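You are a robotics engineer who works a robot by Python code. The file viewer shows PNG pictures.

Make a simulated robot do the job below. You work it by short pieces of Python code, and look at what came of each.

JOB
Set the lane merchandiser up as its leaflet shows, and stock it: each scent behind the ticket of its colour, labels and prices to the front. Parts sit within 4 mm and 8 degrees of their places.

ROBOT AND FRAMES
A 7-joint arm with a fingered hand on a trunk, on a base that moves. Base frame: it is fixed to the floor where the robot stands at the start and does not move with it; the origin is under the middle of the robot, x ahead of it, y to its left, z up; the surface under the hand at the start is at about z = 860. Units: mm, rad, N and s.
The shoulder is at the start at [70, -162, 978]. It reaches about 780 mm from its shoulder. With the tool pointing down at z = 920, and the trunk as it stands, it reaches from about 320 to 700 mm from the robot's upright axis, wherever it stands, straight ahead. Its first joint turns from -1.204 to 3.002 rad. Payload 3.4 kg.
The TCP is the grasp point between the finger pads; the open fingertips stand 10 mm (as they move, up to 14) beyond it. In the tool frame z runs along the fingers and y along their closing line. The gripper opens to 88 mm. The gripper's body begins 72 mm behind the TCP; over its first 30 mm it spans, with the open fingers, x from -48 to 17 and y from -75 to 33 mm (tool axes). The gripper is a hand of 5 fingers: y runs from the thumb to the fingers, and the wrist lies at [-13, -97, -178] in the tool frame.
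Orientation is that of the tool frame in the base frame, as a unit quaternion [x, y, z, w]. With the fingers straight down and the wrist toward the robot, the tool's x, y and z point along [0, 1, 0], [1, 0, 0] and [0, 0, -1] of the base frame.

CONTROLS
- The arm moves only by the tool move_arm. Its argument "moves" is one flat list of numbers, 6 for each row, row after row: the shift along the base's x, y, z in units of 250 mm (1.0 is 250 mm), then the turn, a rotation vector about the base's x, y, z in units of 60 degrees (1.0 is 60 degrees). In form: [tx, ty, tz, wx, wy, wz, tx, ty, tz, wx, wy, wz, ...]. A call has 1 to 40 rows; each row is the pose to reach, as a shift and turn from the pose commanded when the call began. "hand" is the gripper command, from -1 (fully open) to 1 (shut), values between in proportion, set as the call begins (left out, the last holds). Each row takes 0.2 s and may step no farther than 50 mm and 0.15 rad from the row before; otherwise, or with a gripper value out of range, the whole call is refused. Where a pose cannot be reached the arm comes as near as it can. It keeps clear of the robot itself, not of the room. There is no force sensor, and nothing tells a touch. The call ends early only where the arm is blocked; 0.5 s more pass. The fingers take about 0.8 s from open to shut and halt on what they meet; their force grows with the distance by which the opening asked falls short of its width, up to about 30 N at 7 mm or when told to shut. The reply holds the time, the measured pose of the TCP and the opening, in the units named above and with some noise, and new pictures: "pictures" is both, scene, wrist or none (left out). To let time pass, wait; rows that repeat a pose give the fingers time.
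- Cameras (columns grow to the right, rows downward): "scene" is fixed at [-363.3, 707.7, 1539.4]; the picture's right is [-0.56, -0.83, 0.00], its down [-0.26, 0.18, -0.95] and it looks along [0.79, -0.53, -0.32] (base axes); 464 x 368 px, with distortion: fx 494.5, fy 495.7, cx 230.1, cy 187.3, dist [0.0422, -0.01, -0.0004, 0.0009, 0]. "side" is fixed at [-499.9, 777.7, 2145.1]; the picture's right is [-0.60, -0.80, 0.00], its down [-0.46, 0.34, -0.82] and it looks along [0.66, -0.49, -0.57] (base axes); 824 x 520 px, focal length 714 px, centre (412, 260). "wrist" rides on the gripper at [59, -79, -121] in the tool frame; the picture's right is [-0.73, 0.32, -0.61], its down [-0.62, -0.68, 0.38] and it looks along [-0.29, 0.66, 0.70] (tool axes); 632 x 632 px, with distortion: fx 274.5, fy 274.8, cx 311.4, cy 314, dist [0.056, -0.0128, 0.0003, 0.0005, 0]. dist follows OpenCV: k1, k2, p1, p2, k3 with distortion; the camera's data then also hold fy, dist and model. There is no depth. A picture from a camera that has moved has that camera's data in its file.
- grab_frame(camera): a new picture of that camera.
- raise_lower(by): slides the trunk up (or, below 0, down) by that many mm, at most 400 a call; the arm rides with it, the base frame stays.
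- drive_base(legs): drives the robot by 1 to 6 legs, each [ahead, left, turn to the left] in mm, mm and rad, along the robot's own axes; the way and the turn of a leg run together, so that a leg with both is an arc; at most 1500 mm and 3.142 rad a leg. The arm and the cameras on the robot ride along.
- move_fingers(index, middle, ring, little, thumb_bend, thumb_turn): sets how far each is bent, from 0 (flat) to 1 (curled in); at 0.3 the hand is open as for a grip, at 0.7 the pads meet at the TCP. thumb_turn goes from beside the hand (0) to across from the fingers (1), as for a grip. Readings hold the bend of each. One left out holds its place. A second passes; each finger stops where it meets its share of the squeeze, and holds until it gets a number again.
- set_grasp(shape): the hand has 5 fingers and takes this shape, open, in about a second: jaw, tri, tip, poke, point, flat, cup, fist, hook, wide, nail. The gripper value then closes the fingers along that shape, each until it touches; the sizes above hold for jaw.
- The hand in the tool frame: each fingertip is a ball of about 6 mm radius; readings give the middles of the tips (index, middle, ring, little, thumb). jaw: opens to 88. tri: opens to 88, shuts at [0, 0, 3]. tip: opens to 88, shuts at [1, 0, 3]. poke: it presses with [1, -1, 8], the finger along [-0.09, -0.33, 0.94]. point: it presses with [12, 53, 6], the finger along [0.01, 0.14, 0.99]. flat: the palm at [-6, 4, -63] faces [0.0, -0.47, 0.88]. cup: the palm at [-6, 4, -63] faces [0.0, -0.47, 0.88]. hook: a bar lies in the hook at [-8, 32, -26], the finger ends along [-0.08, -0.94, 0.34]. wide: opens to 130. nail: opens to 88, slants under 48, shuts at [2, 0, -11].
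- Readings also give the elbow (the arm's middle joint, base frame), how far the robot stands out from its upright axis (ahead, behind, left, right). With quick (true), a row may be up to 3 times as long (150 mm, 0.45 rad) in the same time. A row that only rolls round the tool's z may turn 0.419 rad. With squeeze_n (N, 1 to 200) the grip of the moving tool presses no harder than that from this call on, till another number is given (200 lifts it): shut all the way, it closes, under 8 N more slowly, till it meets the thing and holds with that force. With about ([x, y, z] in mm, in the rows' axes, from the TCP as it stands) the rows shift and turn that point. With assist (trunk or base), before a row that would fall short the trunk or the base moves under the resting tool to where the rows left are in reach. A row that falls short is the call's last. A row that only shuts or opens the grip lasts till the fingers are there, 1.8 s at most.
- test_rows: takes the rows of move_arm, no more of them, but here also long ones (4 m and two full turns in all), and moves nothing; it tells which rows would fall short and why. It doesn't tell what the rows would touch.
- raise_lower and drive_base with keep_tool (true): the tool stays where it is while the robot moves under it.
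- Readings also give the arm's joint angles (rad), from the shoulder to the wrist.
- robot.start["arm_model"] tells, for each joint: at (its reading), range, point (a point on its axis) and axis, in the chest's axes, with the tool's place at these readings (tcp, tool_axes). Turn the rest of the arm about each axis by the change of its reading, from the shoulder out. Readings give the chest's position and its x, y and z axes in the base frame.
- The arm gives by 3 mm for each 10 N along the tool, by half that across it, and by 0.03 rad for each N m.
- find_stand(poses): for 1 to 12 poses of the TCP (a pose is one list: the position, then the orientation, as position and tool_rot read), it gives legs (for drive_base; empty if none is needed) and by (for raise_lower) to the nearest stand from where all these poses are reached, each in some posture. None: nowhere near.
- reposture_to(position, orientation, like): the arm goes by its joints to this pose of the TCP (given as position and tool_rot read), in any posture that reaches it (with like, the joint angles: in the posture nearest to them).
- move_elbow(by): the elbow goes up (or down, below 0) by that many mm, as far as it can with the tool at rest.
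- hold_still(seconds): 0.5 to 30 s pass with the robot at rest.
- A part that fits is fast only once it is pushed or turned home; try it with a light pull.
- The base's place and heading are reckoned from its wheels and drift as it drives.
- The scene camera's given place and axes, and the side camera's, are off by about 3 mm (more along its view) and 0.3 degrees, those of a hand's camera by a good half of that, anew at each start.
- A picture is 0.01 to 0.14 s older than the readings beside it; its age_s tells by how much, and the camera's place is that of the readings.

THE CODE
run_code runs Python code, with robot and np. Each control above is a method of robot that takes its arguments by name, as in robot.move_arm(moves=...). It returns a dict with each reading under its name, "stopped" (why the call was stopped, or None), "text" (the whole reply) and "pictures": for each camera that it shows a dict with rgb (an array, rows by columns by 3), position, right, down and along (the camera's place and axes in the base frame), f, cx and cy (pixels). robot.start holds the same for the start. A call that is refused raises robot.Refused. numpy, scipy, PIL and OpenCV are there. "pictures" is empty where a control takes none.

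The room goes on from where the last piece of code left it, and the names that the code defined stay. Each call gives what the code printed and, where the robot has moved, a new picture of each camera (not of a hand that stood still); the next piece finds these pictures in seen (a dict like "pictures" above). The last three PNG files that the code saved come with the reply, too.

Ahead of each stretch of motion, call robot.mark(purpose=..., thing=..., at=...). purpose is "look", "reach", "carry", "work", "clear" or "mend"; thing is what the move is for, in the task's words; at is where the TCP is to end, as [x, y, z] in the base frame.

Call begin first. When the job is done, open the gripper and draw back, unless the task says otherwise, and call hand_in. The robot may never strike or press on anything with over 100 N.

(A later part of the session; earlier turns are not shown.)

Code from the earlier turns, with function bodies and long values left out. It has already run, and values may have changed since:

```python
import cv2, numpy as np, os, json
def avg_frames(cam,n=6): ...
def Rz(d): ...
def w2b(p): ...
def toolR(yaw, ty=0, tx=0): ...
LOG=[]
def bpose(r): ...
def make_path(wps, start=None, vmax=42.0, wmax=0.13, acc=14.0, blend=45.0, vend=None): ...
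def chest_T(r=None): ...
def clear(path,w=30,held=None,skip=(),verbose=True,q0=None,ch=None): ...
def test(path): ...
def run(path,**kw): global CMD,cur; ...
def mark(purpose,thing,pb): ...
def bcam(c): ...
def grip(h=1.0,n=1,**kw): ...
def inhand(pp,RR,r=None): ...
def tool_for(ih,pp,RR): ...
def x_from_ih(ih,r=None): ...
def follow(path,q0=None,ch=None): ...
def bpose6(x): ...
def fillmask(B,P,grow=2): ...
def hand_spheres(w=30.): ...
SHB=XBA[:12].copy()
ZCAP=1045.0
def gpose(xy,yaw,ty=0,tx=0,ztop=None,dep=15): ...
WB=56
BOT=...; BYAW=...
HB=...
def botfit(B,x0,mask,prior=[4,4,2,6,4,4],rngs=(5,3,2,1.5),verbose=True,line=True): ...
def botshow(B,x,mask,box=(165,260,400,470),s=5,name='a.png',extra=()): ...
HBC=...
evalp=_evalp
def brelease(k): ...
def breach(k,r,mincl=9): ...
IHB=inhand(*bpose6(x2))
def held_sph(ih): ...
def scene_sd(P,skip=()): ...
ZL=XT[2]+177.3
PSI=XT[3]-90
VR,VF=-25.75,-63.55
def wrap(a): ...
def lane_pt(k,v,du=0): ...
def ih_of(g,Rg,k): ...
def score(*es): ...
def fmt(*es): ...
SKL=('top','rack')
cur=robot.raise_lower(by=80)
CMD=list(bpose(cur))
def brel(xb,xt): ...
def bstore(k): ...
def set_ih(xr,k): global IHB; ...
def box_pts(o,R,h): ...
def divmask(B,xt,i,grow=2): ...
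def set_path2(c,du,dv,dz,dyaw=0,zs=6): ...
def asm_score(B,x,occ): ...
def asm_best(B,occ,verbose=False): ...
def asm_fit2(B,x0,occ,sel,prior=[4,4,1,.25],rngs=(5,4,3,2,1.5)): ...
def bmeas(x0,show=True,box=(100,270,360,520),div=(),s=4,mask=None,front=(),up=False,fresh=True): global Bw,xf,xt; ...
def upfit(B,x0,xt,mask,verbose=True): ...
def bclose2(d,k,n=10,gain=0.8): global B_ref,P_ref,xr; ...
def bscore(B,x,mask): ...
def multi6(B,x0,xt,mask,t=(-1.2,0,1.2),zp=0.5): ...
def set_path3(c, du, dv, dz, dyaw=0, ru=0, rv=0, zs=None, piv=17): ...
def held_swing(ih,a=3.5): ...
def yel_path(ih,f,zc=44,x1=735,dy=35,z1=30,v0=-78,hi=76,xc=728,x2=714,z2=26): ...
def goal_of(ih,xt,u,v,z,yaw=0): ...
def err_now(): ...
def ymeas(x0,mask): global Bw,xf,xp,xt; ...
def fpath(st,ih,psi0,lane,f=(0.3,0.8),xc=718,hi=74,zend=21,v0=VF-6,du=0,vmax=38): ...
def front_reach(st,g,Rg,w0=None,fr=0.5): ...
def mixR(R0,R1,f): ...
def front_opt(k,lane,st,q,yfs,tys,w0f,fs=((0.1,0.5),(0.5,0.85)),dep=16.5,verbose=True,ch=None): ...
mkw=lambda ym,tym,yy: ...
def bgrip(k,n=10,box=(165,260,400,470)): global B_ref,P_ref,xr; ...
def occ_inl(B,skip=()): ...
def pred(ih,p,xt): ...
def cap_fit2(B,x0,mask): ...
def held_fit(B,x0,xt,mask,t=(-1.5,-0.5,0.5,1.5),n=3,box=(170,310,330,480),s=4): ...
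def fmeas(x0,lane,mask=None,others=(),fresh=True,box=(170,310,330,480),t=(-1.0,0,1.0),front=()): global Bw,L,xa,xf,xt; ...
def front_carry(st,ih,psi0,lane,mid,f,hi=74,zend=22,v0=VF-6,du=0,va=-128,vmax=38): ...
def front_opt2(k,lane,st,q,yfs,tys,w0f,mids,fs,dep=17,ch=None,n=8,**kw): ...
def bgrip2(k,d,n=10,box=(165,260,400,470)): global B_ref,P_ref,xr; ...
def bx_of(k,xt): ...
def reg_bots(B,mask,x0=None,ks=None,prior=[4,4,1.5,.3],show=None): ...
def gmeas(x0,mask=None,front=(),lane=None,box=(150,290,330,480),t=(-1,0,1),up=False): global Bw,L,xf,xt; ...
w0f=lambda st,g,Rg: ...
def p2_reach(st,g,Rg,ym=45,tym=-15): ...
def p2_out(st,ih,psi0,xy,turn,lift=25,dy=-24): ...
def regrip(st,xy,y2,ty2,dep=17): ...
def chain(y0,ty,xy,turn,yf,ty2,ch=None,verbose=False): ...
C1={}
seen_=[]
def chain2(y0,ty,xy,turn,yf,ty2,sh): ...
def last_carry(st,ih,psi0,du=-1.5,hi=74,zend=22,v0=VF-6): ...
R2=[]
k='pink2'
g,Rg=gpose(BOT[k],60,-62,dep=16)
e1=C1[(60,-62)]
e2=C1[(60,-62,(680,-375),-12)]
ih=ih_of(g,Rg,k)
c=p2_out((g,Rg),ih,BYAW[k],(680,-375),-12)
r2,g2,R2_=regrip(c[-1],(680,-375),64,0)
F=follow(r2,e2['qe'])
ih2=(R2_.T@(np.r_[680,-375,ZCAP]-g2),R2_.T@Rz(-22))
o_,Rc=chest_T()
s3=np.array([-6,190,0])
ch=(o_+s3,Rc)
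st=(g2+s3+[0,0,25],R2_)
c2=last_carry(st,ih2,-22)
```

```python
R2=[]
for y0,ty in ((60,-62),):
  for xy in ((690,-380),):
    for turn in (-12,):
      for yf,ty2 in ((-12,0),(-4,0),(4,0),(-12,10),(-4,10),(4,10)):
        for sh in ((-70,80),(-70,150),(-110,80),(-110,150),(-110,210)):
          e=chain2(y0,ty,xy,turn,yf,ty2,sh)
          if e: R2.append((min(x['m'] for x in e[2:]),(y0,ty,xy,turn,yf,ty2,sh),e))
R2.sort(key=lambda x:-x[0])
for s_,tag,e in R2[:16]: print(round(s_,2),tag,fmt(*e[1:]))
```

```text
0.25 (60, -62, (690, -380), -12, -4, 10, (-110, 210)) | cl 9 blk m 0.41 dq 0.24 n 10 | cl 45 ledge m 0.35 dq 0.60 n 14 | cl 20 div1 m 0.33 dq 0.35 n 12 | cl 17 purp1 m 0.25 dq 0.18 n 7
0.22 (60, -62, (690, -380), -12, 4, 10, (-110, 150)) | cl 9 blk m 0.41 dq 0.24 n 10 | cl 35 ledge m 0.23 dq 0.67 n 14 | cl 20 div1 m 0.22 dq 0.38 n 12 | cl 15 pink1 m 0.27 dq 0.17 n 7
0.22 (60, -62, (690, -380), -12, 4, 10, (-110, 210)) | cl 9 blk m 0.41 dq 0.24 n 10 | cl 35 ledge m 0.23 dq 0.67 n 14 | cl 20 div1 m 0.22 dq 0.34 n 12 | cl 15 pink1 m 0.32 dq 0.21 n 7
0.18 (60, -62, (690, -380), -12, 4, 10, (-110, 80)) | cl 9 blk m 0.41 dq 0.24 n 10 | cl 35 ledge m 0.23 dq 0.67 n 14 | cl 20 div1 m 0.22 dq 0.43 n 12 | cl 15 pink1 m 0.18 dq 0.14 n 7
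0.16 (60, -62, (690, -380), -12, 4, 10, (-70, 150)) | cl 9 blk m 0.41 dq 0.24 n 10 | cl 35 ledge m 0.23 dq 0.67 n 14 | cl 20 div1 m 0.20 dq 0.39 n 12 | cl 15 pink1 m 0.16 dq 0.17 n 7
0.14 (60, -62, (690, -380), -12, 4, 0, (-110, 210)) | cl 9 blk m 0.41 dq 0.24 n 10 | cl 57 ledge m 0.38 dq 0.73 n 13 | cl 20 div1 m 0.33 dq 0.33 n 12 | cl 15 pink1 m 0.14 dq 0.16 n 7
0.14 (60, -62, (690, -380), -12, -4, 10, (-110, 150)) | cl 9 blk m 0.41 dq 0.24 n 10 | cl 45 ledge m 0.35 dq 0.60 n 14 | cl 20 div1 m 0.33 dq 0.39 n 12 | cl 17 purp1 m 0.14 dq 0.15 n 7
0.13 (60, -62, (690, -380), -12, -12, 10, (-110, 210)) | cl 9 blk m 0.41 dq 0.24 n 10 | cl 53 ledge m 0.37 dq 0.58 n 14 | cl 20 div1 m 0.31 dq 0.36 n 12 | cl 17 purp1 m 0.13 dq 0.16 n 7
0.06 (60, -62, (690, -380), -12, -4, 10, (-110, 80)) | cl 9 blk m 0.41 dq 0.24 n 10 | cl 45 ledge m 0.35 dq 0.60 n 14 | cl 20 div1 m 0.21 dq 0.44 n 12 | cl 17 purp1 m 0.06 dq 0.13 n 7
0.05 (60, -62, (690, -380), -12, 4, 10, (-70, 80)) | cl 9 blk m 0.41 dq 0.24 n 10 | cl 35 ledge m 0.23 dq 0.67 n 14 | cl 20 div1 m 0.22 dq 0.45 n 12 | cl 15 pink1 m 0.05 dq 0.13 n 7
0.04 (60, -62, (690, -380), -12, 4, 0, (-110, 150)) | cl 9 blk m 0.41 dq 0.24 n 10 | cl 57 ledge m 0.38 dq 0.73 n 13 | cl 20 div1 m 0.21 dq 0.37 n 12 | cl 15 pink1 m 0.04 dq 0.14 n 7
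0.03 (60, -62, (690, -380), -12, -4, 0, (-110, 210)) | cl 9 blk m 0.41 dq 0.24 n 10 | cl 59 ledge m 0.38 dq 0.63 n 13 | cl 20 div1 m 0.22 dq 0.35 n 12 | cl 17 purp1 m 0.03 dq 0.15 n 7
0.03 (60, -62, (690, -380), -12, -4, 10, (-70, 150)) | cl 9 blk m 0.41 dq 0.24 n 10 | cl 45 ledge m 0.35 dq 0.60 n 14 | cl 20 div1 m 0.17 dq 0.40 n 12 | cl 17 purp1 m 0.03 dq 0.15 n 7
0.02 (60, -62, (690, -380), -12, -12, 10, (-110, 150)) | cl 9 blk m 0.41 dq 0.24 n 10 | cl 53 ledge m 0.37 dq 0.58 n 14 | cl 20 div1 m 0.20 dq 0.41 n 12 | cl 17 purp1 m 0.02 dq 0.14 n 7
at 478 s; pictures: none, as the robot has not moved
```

```python
def chain3(xy,turn,yf,ty2,s3,y0=60,ty=-62,show=False):
    k='pink2'; b0=list(BOT[k]); p0=BYAW[k]; g,Rg=gpose(b0,y0,ty,dep=16); e1=C1[(y0,ty)]
    ih=ih_of(g,Rg,k); c=p2_out((g,Rg),ih,p0,xy,turn); key=(y0,ty,xy,turn)
    if key not in C1: C1[key]=evalp(c[3:],28,held_sph(ih),SKL+(k,),e1['qe'])
    e2=C1[key]
    if e2 is None: return None
    try:
        BOT[k]=list(xy); BYAW[k]=p0+turn; r2,g2,R2=regrip(c[-1],xy,yf-wrap(PSI-BYAW[k]),ty2); key=(y0,ty,xy,turn,yf,ty2)
        if key not in C1: C1[key]=evalp(r2,WB,None,('top',k),e2['qe'])
        e3=C1[key]
        if e3 is None: return None
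        ih2=ih_of(g2,R2,k); o_,Rc=chest_T(); s3=np.array(s3,float); ch=(o_+s3,Rc); st=(g2+s3*[1,1,0]+[0,0,max(25,s3[2])],R2)
        c2=last_carry(st,ih2,BYAW[k]); m=len(c2)-6; fin=tool_for(ih2,np.r_[lane_pt(0,VF),ZL],Rz(PSI))
        if show:
            for (p,R),f in zip(c2+[fin],follow(c2+[fin],e3['qe'],ch)): print(p.round(),None if f[0] is None else (np.round(f[0],2),round(f[1],2),round(f[3],2)))
        e4=evalp(c2[:m],28,held_sph(ih2),SKL+(k,),e3['qe'],ch); e5=None if e4 is None else evalp(c2[m:]+[fin],46,None,('top',k),e4['qe'],ch)
        return None if e5 is None else (e1,e2,e3,e4,e5)
    finally: BOT[k]=b0; BYAW[k]=p0
for s3 in ((0,0,80),(0,0,-60),(-110,200,0),(-110,150,0),(-110,200,60),(-110,200,-60)):
    R2=[]
    for yf,ty2 in ((-12,18),(-4,12),(-4,18),(4,12),(12,12),(8,20)):
        e=chain3((690,-380),-14,yf,ty2,s3)
        if e: R2.append((min(x['m'] for x in e[2:]),(yf,ty2),e))
    R2.sort(key=lambda x:-x[0]); print(s3)
    for s_,tag,e in R2[:3]: print('  ',round(s_,2),tag,fmt(*e[1:]),e[-1]['qe'])
```

```text
(0, 0, 80)
(0, 0, -60)
   0.0 (12, 12) | cl 9 blk m 0.37 dq 0.25 n 10 | cl 19 ledge m 0.11 dq 0.59 n 15 | cl 23 div1 m 0.02 dq 0.40 n 13 | cl 11 pink1 m 0.00 dq 0.14 n 7 [ 1.68  0.3  -2.02  2.24  0.69 -1.31  2.22]
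(-110, 200, 0)
   0.28 (-4, 12) | cl 9 blk m 0.37 dq 0.25 n 10 | cl 43 ledge m 0.33 dq 0.57 n 14 | cl 19 div1 m 0.32 dq 0.36 n 12 | cl 17 purp1 m 0.28 dq 0.17 n 7 [ 1.38  0.97 -1.88  2.1   0.5  -1.07  1.83]
   0.27 (-12, 18) | cl 9 blk m 0.37 dq 0.25 n 10 | cl 43 ledge m 0.31 dq 0.56 n 14 | cl 19 div1 m 0.31 dq 0.40 n 12 | cl 17 purp1 m 0.27 dq 0.17 n 7 [ 1.36  0.99 -1.89  2.13  0.43 -1.08  2.04]
   0.21 (4, 12) | cl 9 blk m 0.37 dq 0.25 n 10 | cl 33 ledge m 0.22 dq 0.62 n 14 | cl 19 div1 m 0.21 dq 0.35 n 12 | cl 15 pink1 m 0.33 dq 0.20 n 7 [ 1.4   1.01 -1.9   2.08  0.53 -0.93  1.68]
(-110, 150, 0)
   0.21 (4, 12) | cl 9 blk m 0.37 dq 0.25 n 10 | cl 33 ledge m 0.22 dq 0.62 n 14 | cl 19 div1 m 0.21 dq 0.40 n 12 | cl 15 pink1 m 0.32 dq 0.16 n 7 [ 1.4   0.85 -1.89  2.05  0.53 -1.03  1.77]
   0.19 (-4, 12) | cl 9 blk m 0.37 dq 0.25 n 10 | cl 43 ledge m 0.33 dq 0.57 n 14 | cl 19 div1 m 0.32 dq 0.40 n 12 | cl 17 purp1 m 0.19 dq 0.15 n 7 [ 1.4   0.81 -1.9   2.07  0.52 -1.15  1.93]
   0.19 (-4, 18) | cl 9 blk m 0.37 dq 0.25 n 10 | cl 30 ledge m 0.19 dq 0.55 n 15 | cl 19 div1 m 0.20 dq 0.44 n 12 | cl 17 purp1 m 0.31 dq 0.16 n 7 [ 1.38  0.86 -1.9   2.08  0.45 -1.04  1.98]
(-110, 200, 60)
   0.33 (-4, 12) | cl 9 blk m 0.37 dq 0.25 n 10 | cl 43 ledge m 0.33 dq 0.57 n 14 | cl 19 div1 m 0.36 dq 0.47 n 12 | cl 17 purp1 m 0.36 dq 0.14 n 7 [ 1.22  0.92 -1.88  1.97  0.34 -0.99  1.9 ]
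   0.31 (-12, 18) | cl 9 blk m 0.37 dq 0.25 n 10 | cl 43 ledge m 0.31 dq 0.56 n 14 | cl 19 div1 m 0.31 dq 0.54 n 12 | cl 17 purp1 m 0.34 dq 0.14 n 7 [ 1.2   0.93 -1.89  1.99  0.27 -1.01  2.11]
   0.22 (4, 12) | cl 9 blk m 0.37 dq 0.25 n 10 | cl 33 ledge m 0.22 dq 0.62 n 14 | cl 19 div1 m 0.24 dq 0.46 n 12 | cl 15 pink1 m 0.41 dq 0.17 n 7 [ 1.23  0.95 -1.89  1.95  0.37 -0.85  1.76]
(-110, 200, -60)
   0.2 (-4, 12) | cl 9 blk m 0.37 dq 0.25 n 10 | cl 43 ledge m 0.33 dq 0.57 n 14 | cl 19 div1 m 0.21 dq 0.30 n 12 | cl 17 purp1 m 0.20 dq 0.18 n 7 [ 1.55  1.01 -1.87  2.19  0.68 -1.14  1.76]
   0.19 (-12, 18) | cl 9 blk m 0.37 dq 0.25 n 10 | cl 43 ledge m 0.31 dq 0.56 n 14 | cl 19 div1 m 0.22 dq 0.32 n 12 | cl 17 purp1 m 0.19 dq 0.18 n 7 [ 1.52  1.03 -1.87  2.22  0.61 -1.15  1.97]
   0.11 (4, 12) | cl 9 blk m 0.37 dq 0.25 n 10 | cl 33 ledge m 0.22 dq 0.62 n 14 | cl 19 div1 m 0.11 dq 0.30 n 12 | cl 15 pink1 m 0.29 dq 0.21 n 7 [ 1.55  1.05 -1.87  2.17  0.72 -1.01  1.59]
at 478 s; pictures: none, as the robot has not moved
```

```python
k='pink2'; g,Rg=gpose(BOT[k],60,-62,dep=16); r=p2_reach(CMD,g,Rg)
for (p,R),f in zip(r,follow(r)): print(p.round(),np.round(f[0],2),round(f[1],2),round(f[3],2))
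if breach(k,r):
    Bw=bcam(avg_frames('wrist',5)); x=np.r_[BOT[k],ZCAP,BYAW[k]]; botshow(Bw,x,HB,box=(110,170,370,430),s=4)
```

```text
[ 669.   56. 1054.] [ 1.28  0.48 -1.75  1.96  0.48 -1.19  1.88] 0.22 0.02
[ 669.   54. 1073.] [ 1.32  0.49 -1.73  1.99  0.53 -1.21  1.88] 0.2 0.05
[ 670.   34. 1093.] [ 1.39  0.56 -1.74  2.06  0.59 -1.21  1.82] 0.2 0.07
[ 673.   -7. 1092.] [ 1.43  0.67 -1.8   2.12  0.6  -1.15  1.68] 0.27 0.13
[ 676.  -47. 1091.] [ 1.48  0.79 -1.86  2.16  0.6  -1.07  1.53] 0.34 0.15
[ 679.  -88. 1090.] [ 1.52  0.9  -1.91  2.19  0.61 -0.99  1.36] 0.33 0.17
[ 683. -129. 1088.] [ 1.57  1.01 -1.98  2.2   0.62 -0.91  1.17] 0.32 0.19
[ 686. -170. 1087.] [ 1.62  1.12 -2.04  2.19  0.64 -0.83  0.97] 0.32 0.21
[ 691. -208. 1085.] [ 1.66  1.22 -2.1   2.18  0.64 -0.76  0.78] 0.33 0.19
[ 697. -241. 1082.] [ 1.68  1.29 -2.14  2.16  0.58 -0.71  0.64] 0.35 0.14
[ 705. -268. 1079.] [ 1.66  1.34 -2.16  2.15  0.46 -0.67  0.58] 0.37 0.12
[ 715. -291. 1076.] [ 1.62  1.38 -2.16  2.12  0.28 -0.64  0.58] 0.39 0.18
[ 724. -313. 1073.] [ 1.56  1.41 -2.15  2.09  0.08 -0.6   0.62] 0.41 0.21
[ 733. -336. 1069.] [ 1.5   1.43 -2.14  2.03 -0.16 -0.57  0.71] 0.43 0.24
[ 742. -358. 1066.] [ 1.42  1.44 -2.12  1.96 -0.44 -0.55  0.86] 0.44 0.28
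[ 760. -385. 1059.] [ 1.34  1.42 -2.09  1.83 -0.74 -0.53  1.07] 0.47 0.3
[ 789. -404. 1049.] [ 1.3   1.35 -2.06  1.65 -0.91 -0.48  1.26] 0.5 0.19
[ 808. -415. 1042.] [ 1.26  1.3  -2.03  1.52 -1.02 -0.43  1.41] 0.53 0.15
[ 819. -421. 1038.] [ 1.24  1.27 -2.02  1.45 -1.1  -0.42  1.51] 0.55 0.1
[ 828. -426. 1033.] [ 1.22  1.24 -2.    1.38 -1.18 -0.4   1.6 ] 0.56 0.1
[ 834. -430. 1030.] [ 1.21  1.22 -1.99  1.33 -1.23 -0.39  1.67] 0.57 0.06
{'cl': 42, 'k': 'ledge', 'm': np.float64(0.27), 'dq': np.float64(0.3), 'q2': np.float64(1.44), 'n': 18, 'qe': array([ 1.21,  1.22, -1.99,  1.33, -1.23, -0.39,  1.67])}
rows 21 clear: hand-purp1 8@0, hand-yel1 9@0, hand-purp2 17@0, hand-yel2 22@0, hand-pink1 39@0, hand-ledge 42@16
  min margin 0.20, max dq 0.30 q end [ 1.21  1.22 -1.99  1.33 -1.23 -0.39  1.67] elbow [ 466. -466. 1305.]
  test: every row is in reach
t 482.8 stop None b [ 833.7 -430.9 1029.7] err [ 0.  -1.2 -0.7] [ 0.13 -0.18 -0.19] w 56.6 q [ 1.16  1.22 -1.92  1.33 -1.22 -0.39  1.63] el [ 462. -469. 1305.] ch 1365.8
Traceback (most recent call last):
  File "code199", line 10, in botshow
    im=draw(gam(B,.8),bot_segs(x,SHB,bot_ids(B,x,SHB,mask))+list(extra),box,s); m=cv2.resize(mask[box[1]:box[3],box[0]:box[2]].astype(np.uint8),None,fx=s,fy=s,interpolation=0)
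                                     ~~~~~~~^^^^^^^^^^^^^^
  File "code168", line 11, in bot_ids
    C,Bd,Lq=bot_world(x,sh); out=[]; mc=fillmask(B,C,2); h,w=mc.shape; parts=[(0,C,hull_ids(B,C))]
                                        ~~~~~~~~^^^^^^^
  File "code145", line 23, in fillmask
    ids=hull_ids(B,P); L=np.vstack([np.linspace(P[i],P[j],6) for i,j in ids]); U=proj(B,L); U=U[U[:,0]>-5000]; m=np.zeros(B['rgb'].shape[:2],np.uint8)
  File "code145", line 18, in hull_ids
    Q=(P-B['position'])@Rc(B).T; m=Q.mean(0); m/=np.linalg.norm(m); e1=np.cross(m,[0,1,0]); e1/=np.linalg.norm(e1); e2=np.cross(m,e1)
                        ~~^^^
TypeError: 'numpy.ndarray' object is not callable
at 483 s; pictures: scene, wrist, side
```

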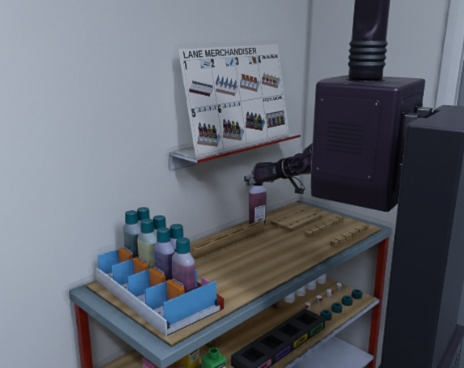

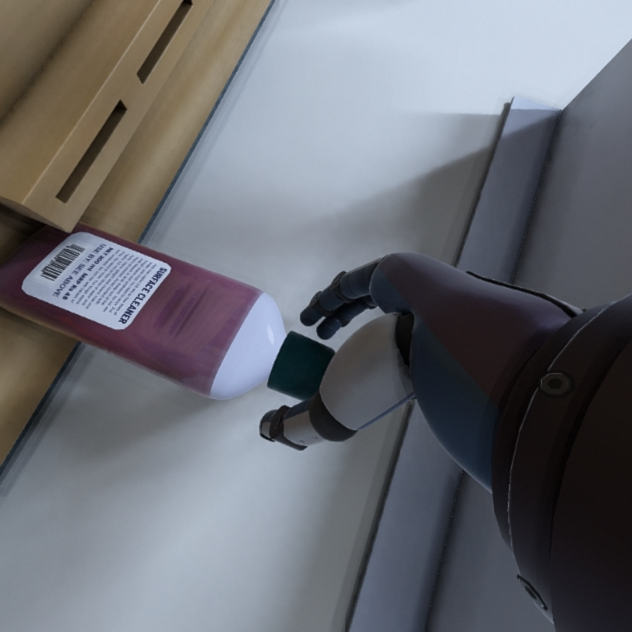

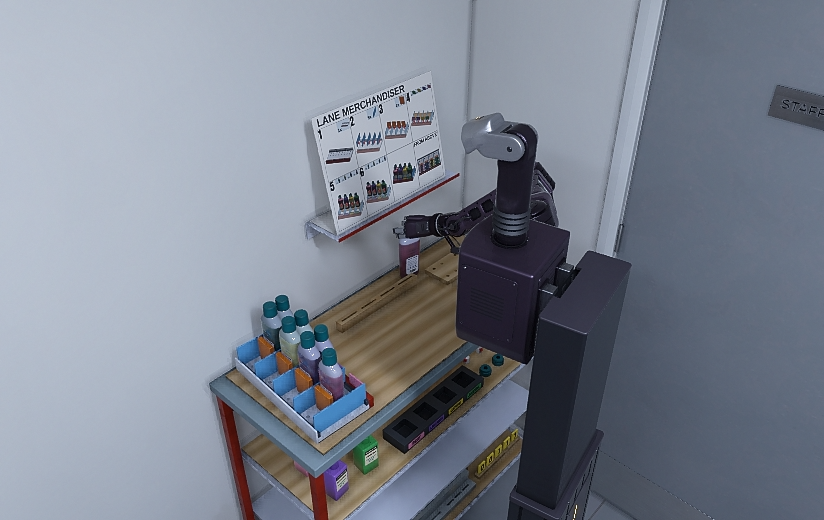

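```python
Rc=lambda B: np.array([B['right'],B['down'],B['along']],float)
x=np.r_[BOT[k],ZCAP,BYAW[k]]
mk=HB|fillmask(Bw,box_pts(np.array([799.5,-300,883.]),np.eye(3),np.array([12.5,111,15.])),2) if False else HB.copy()
x=botfit(Bw,x,mk,prior=[5,5,1.0,6],rngs=(4,3,2,1.5)); XB=np.r_[x,0,0]
p,R=bpose(cur); d=R.T@(x[:3]-[0,0,16]-p)-[0,0,3]; print('grip point in tool',d.round(1))
bar=[(np.array(a,float),np.array(b,float)) for a,b in (((787,-411,898),(812,-411,898)),((787,-411,868),(787,-411,898)),((812,-411,868),(812,-411,898)),((787,-411,898),(787,-300,898)),((812,-411,898),(812,-300,898)),((787,-411,868),(812,-411,868)))]
botshow(Bw,x,mk,box=(0,150,370,430),s=3,extra=bar);
```

```text
fit [ 835.89 -431.   1045.14  -17.47] sd [0.11 0.03 0.04 0.35] n 317 med 0.27
grip point in tool [-0.4  1.  -1. ]
at 483 s; pictures: a.png
```

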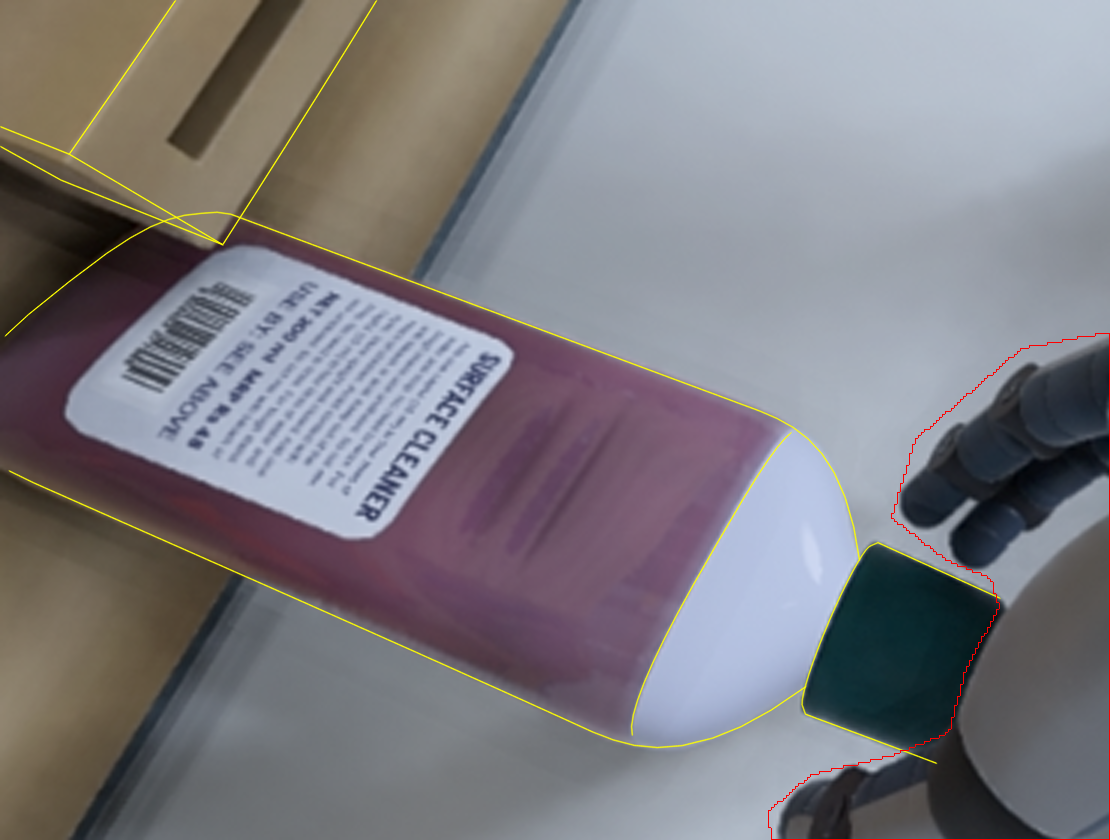

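```python
BOT[k]=list(XB[:2]); BYAW[k]=XB[3]
grip(1.0,squeeze_n=11); B_ref=bcam(avg_frames('wrist',5)); P_ref=bpose(cur)
xr=botfit(B_ref,XB,HBC,prior=[3,3,.3,3,2,2],rngs=(4,3,2,1.5)); botshow(B_ref,xr,HBC,box=(0,150,370,430),s=3); set_ih(xr,k)
def p2_out(st,ih,psi0,xy,turn,lift=30,dy=-22,zend=9):
    b=(st[0]+st[1]@ih[0])[:2]; P=lambda p,fr,z: tool_for(ih,np.r_[p,z],Rz(psi0+turn*fr)); pre=[(st[0]+[0,0,2.5],st[1])]
    w=[P(b+[3,dy*.25],0,ZCAP+lift*.8)+(8,),P(b+[-3,dy],0,ZCAP+lift)+(10,),P((752,b[1]+dy),0.2,ZCAP+lift+3)+(25,),P(xy,1,ZCAP+lift-2)+(14,),P(xy,1,ZCAP+zend)]
    return pre+make_path(w,start=pre[0],acc=9,vmax=30,vend=(12,7))
c=p2_out(CMD,IHB,BYAW[k],(690,-380),-12); clear(c[1:],28,held_sph(IHB),SKL+(k,)); clear(c[3:],28,held_swing(IHB),SKL+(k,)); clear(c,28,None,('top',k)); test(c)
```

```text
t 484.7 stop None b [ 833.6 -430.9 1029.8] err [-0.1 -1.2 -0.6] [ 0.13 -0.18 -0.19] w 26.4 q [ 1.16  1.22 -1.92  1.33 -1.22 -0.39  1.63] el [ 462. -469. 1305.] ch 1365.8
  tips [[7.8, 20.4, 4.4], [-6.8, 17.5, 2.9], [-20.9, -6.3, -49.6], [-30.5, -5.9, -55.2], [0.2, -21.5, 3.1]] [0.58, 0.59, 0.98, 0.99, 0.56, 1.0]
fit [ 834.97 -430.99 1044.99  -15.64   -0.1    -0.4 ] sd [0.21 0.08 0.07 0.45 0.04 0.09] n 299 med 0.24
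rows 12 clear: held-blk 8@0, held-bar 10@0, hand-ledge 21@2, hand-leaf 34@2, held-wall 51@1, hand-wall 53@1
  min margin 0.42, max dq 0.17 q end [ 1.12  1.43 -2.06  2.07 -0.64 -0.99  0.97] elbow [ 409. -501. 1322.]
rows 10 clear: held-bar 3@1, held-blk 11@0, hand-ledge 21@0, hand-leaf 34@0, held-wall 50@0, hand-wall 61@0
  min margin 0.42, max dq 0.17 q end [ 1.12  1.43 -2.06  2.07 -0.64 -0.99  0.97] elbow [ 409. -501. 1322.]
rows 13 clear: hand-ledge 21@3, hand-leaf 34@3, hand-wall 53@2, hand-batten 59@2, arm-ledge 113@2, hand-bar 125@0
  min margin 0.42, max dq 0.17 q end [ 1.12  1.43 -2.06  2.07 -0.64 -0.99  0.97] elbow [ 409. -501. 1322.]
  test: every row is in reach
at 485 s; pictures: scene, wrist, side, a.png
```

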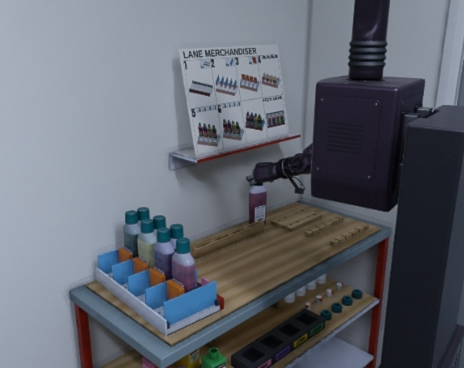

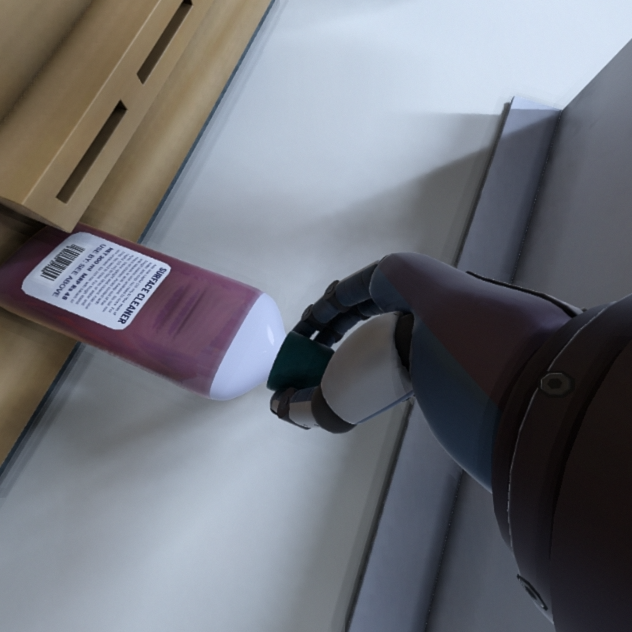

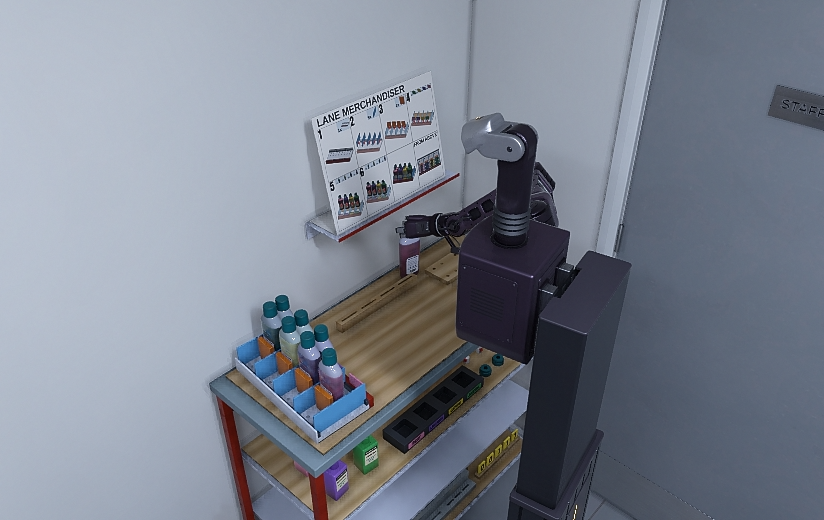

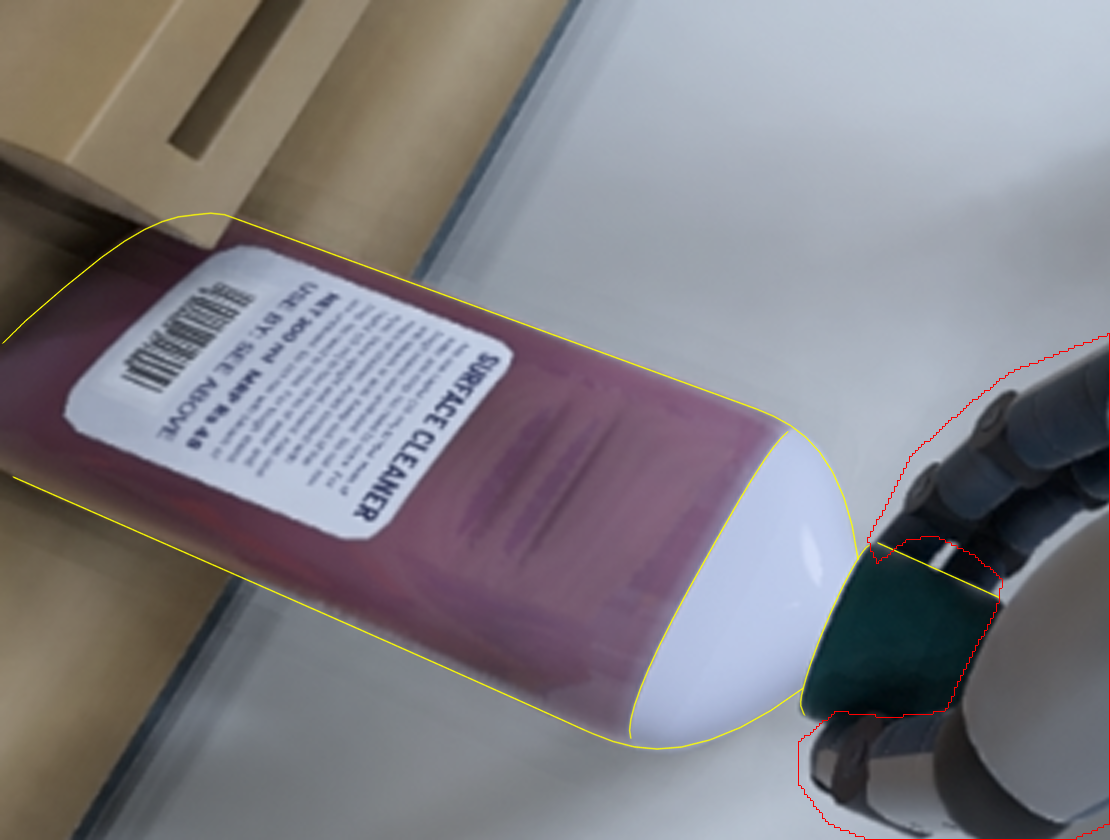

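```python
c=p2_out(CMD,IHB,BYAW[k],(690,-380),-12,lift=33,dy=-25,zend=10); a_=clear(c[3:],28,held_swing(IHB),SKL+(k,)); b_=clear(c,28,None,('top',k))
if a_>4 and b_>15 and test(c):
    mark('carry','Rose bottle',c[-1][0]-[0,0,10]); run(c); print(cur['fingertips'])
    Bw=bcam(avg_frames('wrist',5)); xb=x_from_ih(IHB); print(xb.round(1)); botshow(Bw,xb,HBC,box=(0,150,370,430),s=3)
```

```text
rows 10 clear: held-bar 7@1, held-blk 14@0, hand-ledge 18@0, hand-leaf 31@0, held-wall 48@0, hand-wall 59@0
  min margin 0.41, max dq 0.18 q end [ 1.12  1.43 -2.06  2.07 -0.63 -0.99  0.96] elbow [ 408. -501. 1323.]
rows 13 clear: hand-ledge 18@3, hand-leaf 31@3, hand-wall 53@2, hand-batten 59@2, arm-ledge 113@2, hand-bar 125@0
  min margin 0.41, max dq 0.18 q end [ 1.12  1.43 -2.06  2.07 -0.63 -0.99  0.96] elbow [ 408. -501. 1323.]
  test: every row is in reach
t 488.4 stop None b [ 688.7 -379.1 1039.6] err [ 0.   0.5 -0.2] [ 0.29 -0.13  0.01] w 25.6 q [ 1.18  1.43 -2.12  2.08 -0.63 -1.    0.97] el [ 408. -496. 1325.] ch 1363.9
[[7.8, 20.4, 4.4], [-6.8, 17.5, 2.9], [-20.6, -3.9, -55.2], [-30.8, -3.9, -60.1], [-0.3, -23.0, 3.1]]
[ 690.  -379.6 1054.8  -27.6    0.3    0. ]
at 488 s; pictures: scene, wrist, side, a.png
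```

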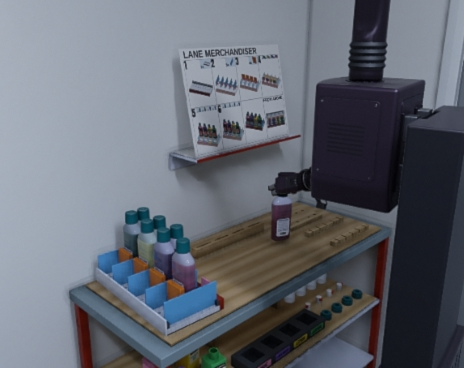

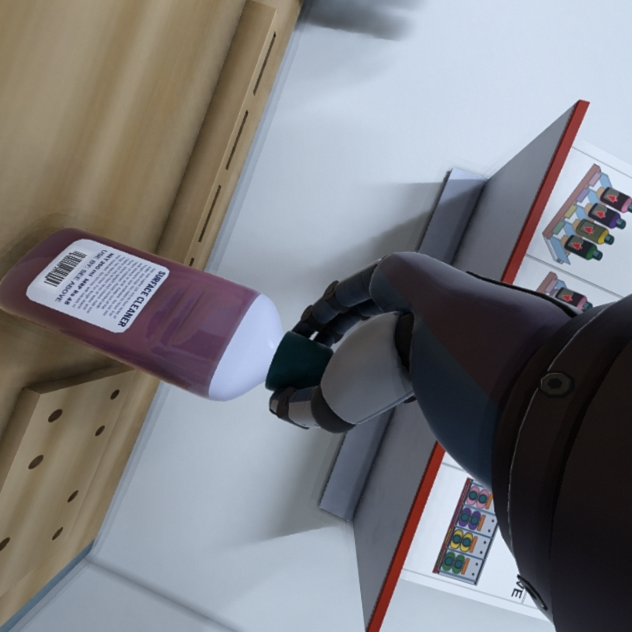

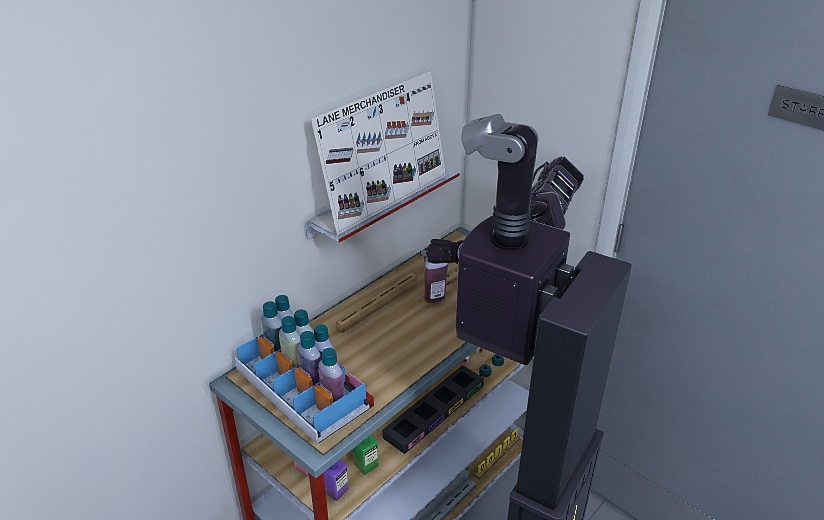

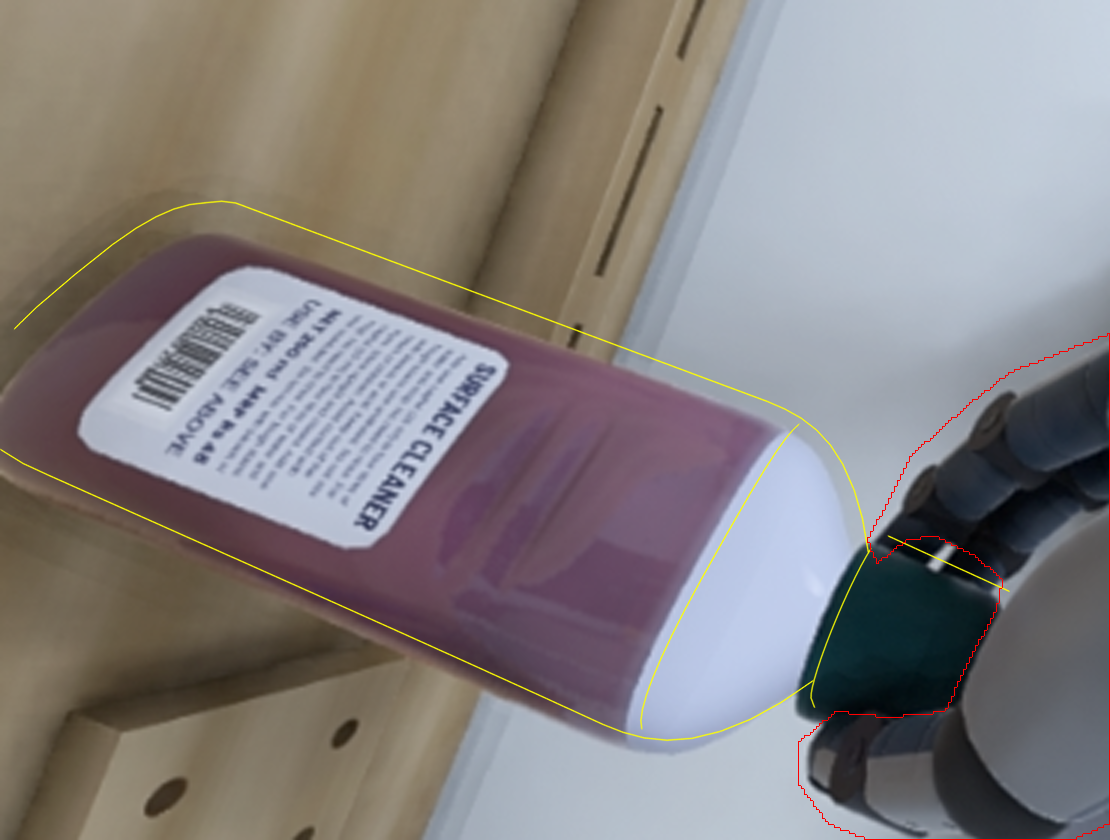

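```python
LL=[]
for a in (-2,-1,0):
    for b in (-2.5,0):
        x=botfit(Bw,xb+[0,-1.5,-1.5,0,a,b],HBC,prior=[3,3,2,4,3,3],rngs=(6,4,2.5,1.5),verbose=False); LL.append((bscore(Bw,x,HBC),x))
LL.sort(key=lambda a:-a[0])
for sc,x in LL: print(round(sc),x.round(1))
xf=LL[0][1]; botshow(Bw,xf,HBC,box=(0,150,370,430),s=3)
p_,Rb=bpose6(xf); print('base',(p_-Rb[:,2]*SHB[7]).round(1))
```

```text
179 [ 689.5 -381.3 1052.7  -26.8   -0.4   -2.2]
178 [ 689.7 -381.2 1052.6  -27.5   -0.4   -2.2]
178 [ 689.6 -381.3 1052.6  -26.7   -0.4   -2.2]
177 [ 689.7 -381.2 1052.6  -27.4   -0.4   -2.2]
177 [ 689.4 -381.1 1052.7  -27.2   -0.4   -2.3]
177 [ 689.4 -381.1 1052.7  -27.2   -0.4   -2.3]
base [ 695.2 -385.4  875.5]
at 488 s; pictures: a.png
```

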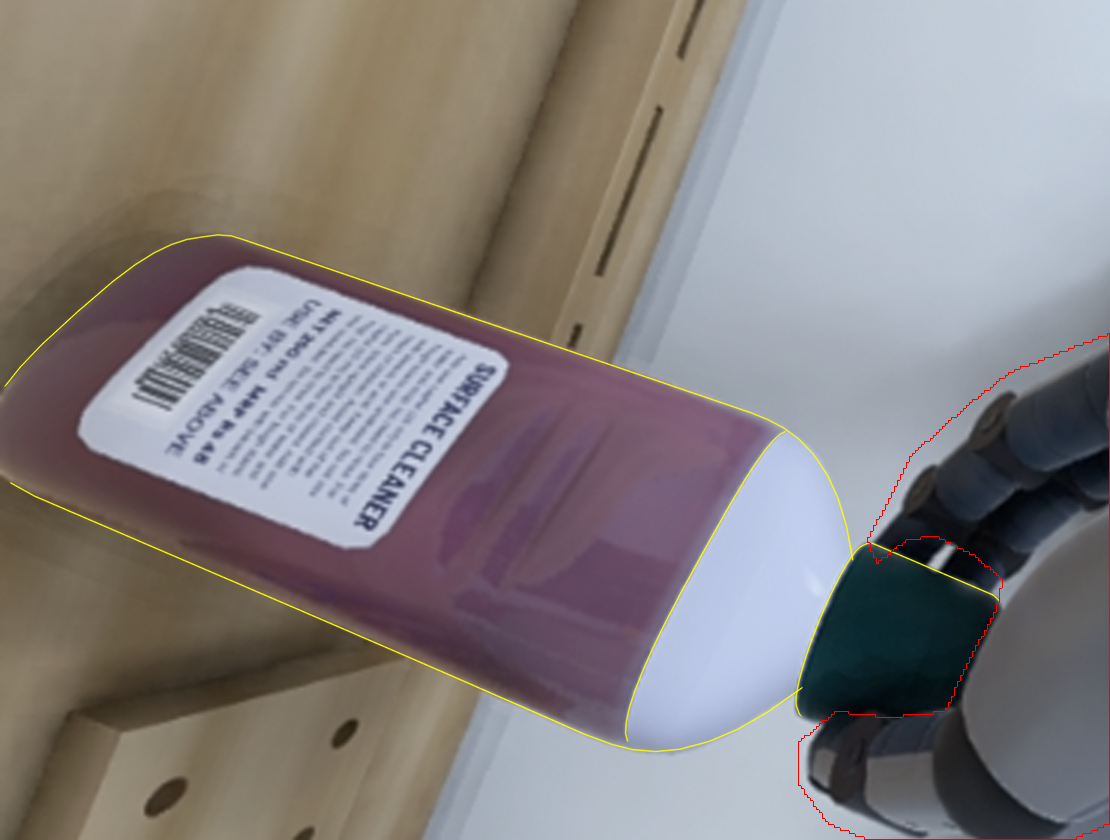

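```python
ih=inhand(*bpose6(xf)); p_,Rb=bpose6(xf); Rt=Rz(xf[3])@Rb.T; piv=p_-Rb[:,2]*16
G=(piv+Rt@(CMD[0]-piv)+[0,0,-9.0],Rt@CMD[1]); pth=make_path([(G[0]+[0,0,4.5],G[1],2),G],acc=5,vmax=10,vend=(6,4)); print(len(pth))
run(pth); Bw=bcam(avg_frames('wrist',5)); xb=x_from_ih(ih); xf=botfit(Bw,xb,HBC,prior=[3,3,2,4,3,3],rngs=(6,4,2.5,1.5)); botshow(Bw,xf,HBC,box=(0,150,370,430),s=3);
```

```text
3
t 489.5 stop None b [ 688.5 -380.3 1031.3] err [-0.3 -0.6  0.4] [-0.1  -0.3   0.09] w 25.6 q [ 1.17  1.42 -2.11  2.06 -0.61 -0.96  0.98] el [ 411. -497. 1321.] ch 1363.9
fit [ 688.89 -381.01 1044.26  -26.73   -0.31   -1.08] sd [0.2  0.08 0.07 0.26 0.03 0.06] n 306 med 0.22
at 489 s; pictures: scene, wrist, side, a.png
```

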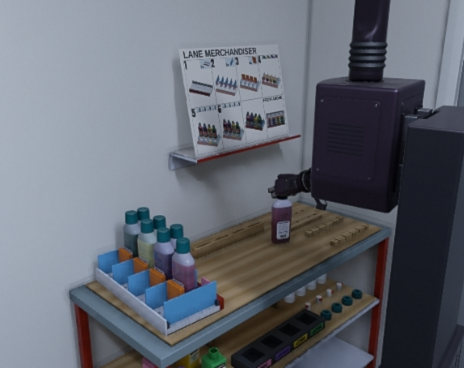

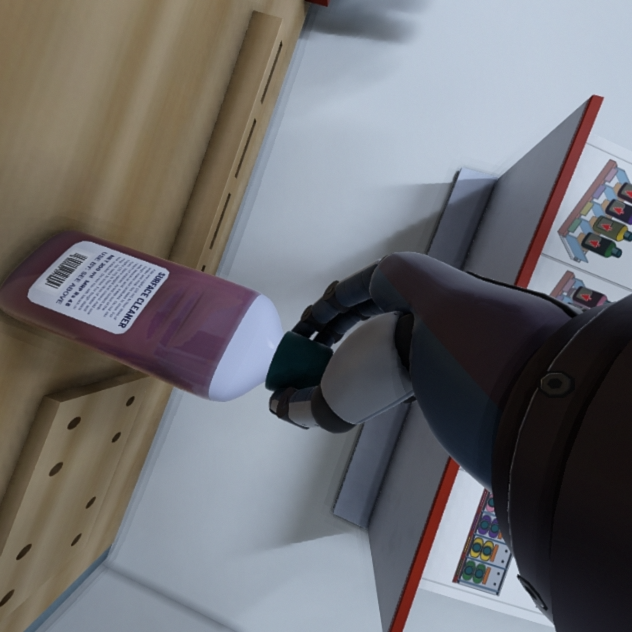

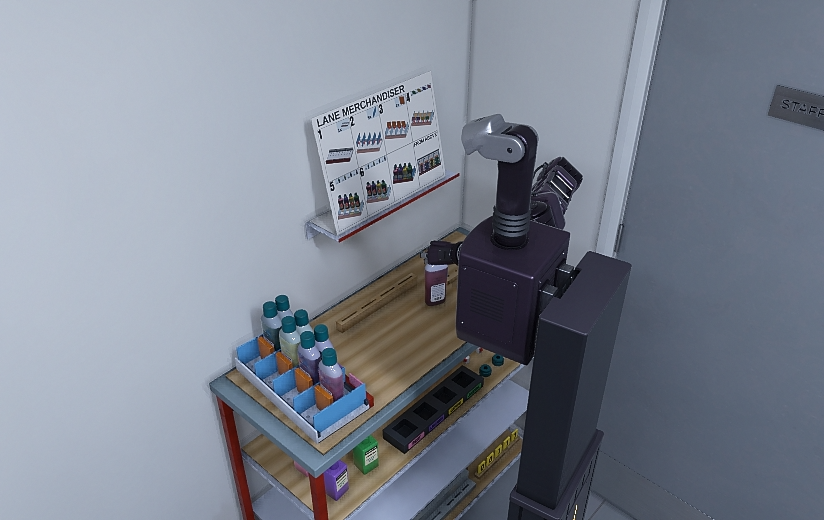

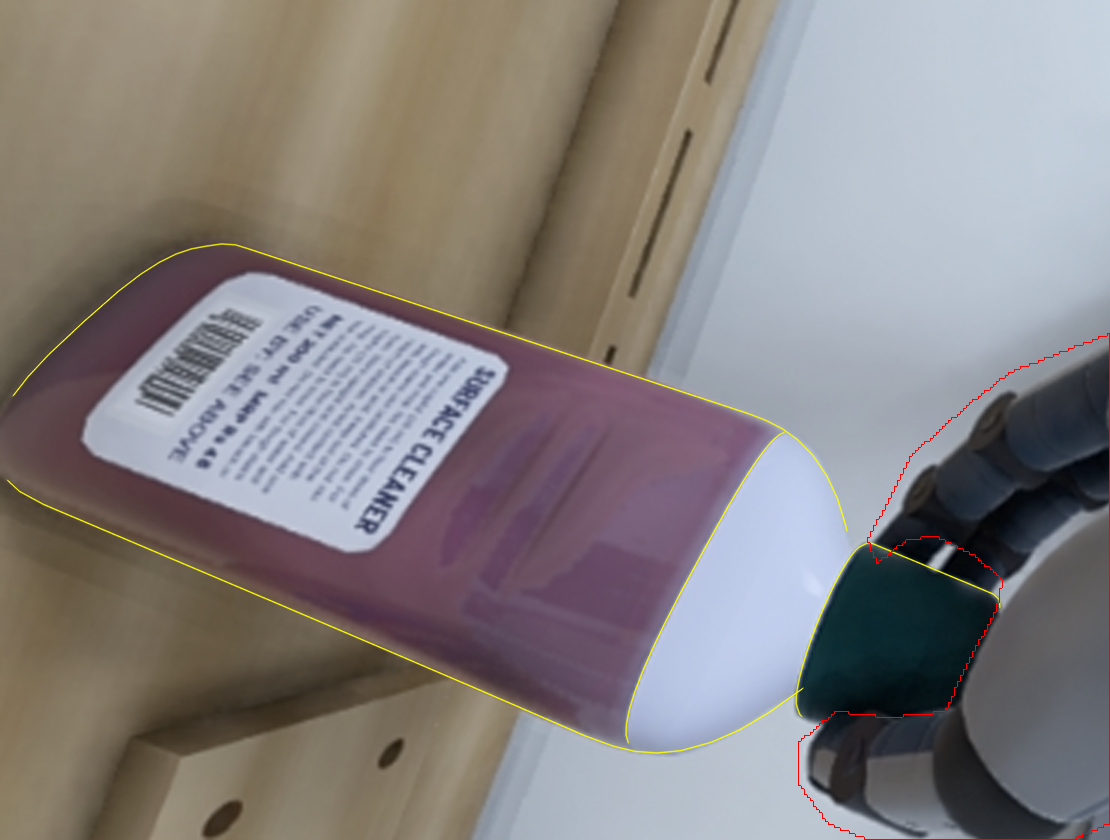

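```python
brelease('pink2'); Bw=bcam(avg_frames('wrist',6))
x=botfit(Bw,np.r_[xf[0]+2.5,xf[1]-2,ZCAP,xf[3]],HB,prior=[4,4,1,4],rngs=(5,3,2,1.5)); x6=botfit(Bw,np.r_[x,0,0],HB,prior=[3,3,1,4,2,2],rngs=(3,2,1.5,1.5)); botshow(Bw,np.r_[x,0,0],HB,box=(0,150,370,430),s=3)
BOT[k]=list(x[:2]); BYAW[k]=x[3]
def regrip(st,xy,y2,ty2,ym,tym,dep=17):
    g,Rg=gpose(xy,y2,ty2,dep=dep); Rm=toolR(ym,tym)
    return make_path([(st[0]-st[1][:,2]*8+[0,0,15],mixR(st[1],Rm,0.3),8),(g+[0,0,20],Rm,8),(g+[0,0,12],mixR(Rm,Rg,0.8),8),(g,Rg)],start=st,acc=12,wmax=0.14,vend=(20,12)),g,Rg
def full_clear(r,w,k):
    H=hand_spheres(w); return min((scene_sd(H[:,:3]@R.T+p,('top',))[k]-H[:,3]).min() for p,R in r)
for yf,ty2 in ((-4,12),(-2,12),(-8,15)):
  for ym,tym in ((48,-20),(42,-12),(36,-15),(36,-2)):
    r2,g2,R2_=regrip(CMD,BOT[k],yf-wrap(PSI-BYAW[k]),ty2,ym,tym); e=evalp(r2,WB,None,('top',k)); print(yf,ty2,ym,tym,e and fmt(e),round(full_clear(r2,WB,k),1))
```

```text
t 491.0 stop None b [ 688.2 -380.1 1031.8] err [-0.6 -0.5  0.9] [-0.13 -0.35  0.07] w 56.5 q [ 1.17  1.42 -2.11  2.06 -0.61 -0.96  0.98] el [ 411. -498. 1323.] ch 1363.9
  tips [[8.1, 33.6, 4.1], [-7.3, 33.9, 2.6], [-19.4, -6.7, -47.2], [-30.7, -7.4, -53.5], [-0.8, -34.2, 3.1]] [0.44, 0.44, 0.96, 0.98, 0.44, 0.99]
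fit [ 692.2  -382.33 1043.61  -26.4 ] sd [0.07 0.03 0.04 0.32] n 337 med 0.32
fit [ 691.83 -382.09 1043.66  -26.2    -0.22   -0.15] sd [0.13 0.05 0.04 0.25 0.02 0.05] n 341 med 0.21
-4 12 48 -20 | cl 45 ledge m 0.36 dq 0.57 n 14 7.9
-4 12 42 -12 | cl 45 ledge m 0.36 dq 0.45 n 15 7.9
-4 12 36 -15 | cl 45 ledge m 0.35 dq 0.48 n 15 7.9
-4 12 36 -2 | cl 45 ledge m 0.36 dq 0.42 n 16 7.9
-2 12 48 -20 | cl 42 ledge m 0.34 dq 0.58 n 14 7.9
-2 12 42 -12 | cl 42 ledge m 0.34 dq 0.46 n 15 7.9
-2 12 36 -15 | cl 42 ledge m 0.34 dq 0.47 n 15 7.9
-2 12 36 -2 | cl 42 ledge m 0.34 dq 0.43 n 16 7.9
-8 15 48 -20 | cl 44 ledge m 0.33 dq 0.57 n 14 7.9
-8 15 42 -12 | cl 44 ledge m 0.33 dq 0.45 n 15 7.9
-8 15 36 -15 | cl 44 ledge m 0.32 dq 0.49 n 15 7.9
-8 15 36 -2 | cl 44 ledge m 0.33 dq 0.41 n 16 7.9
at 491 s; pictures: scene, wrist, side, a.png
```

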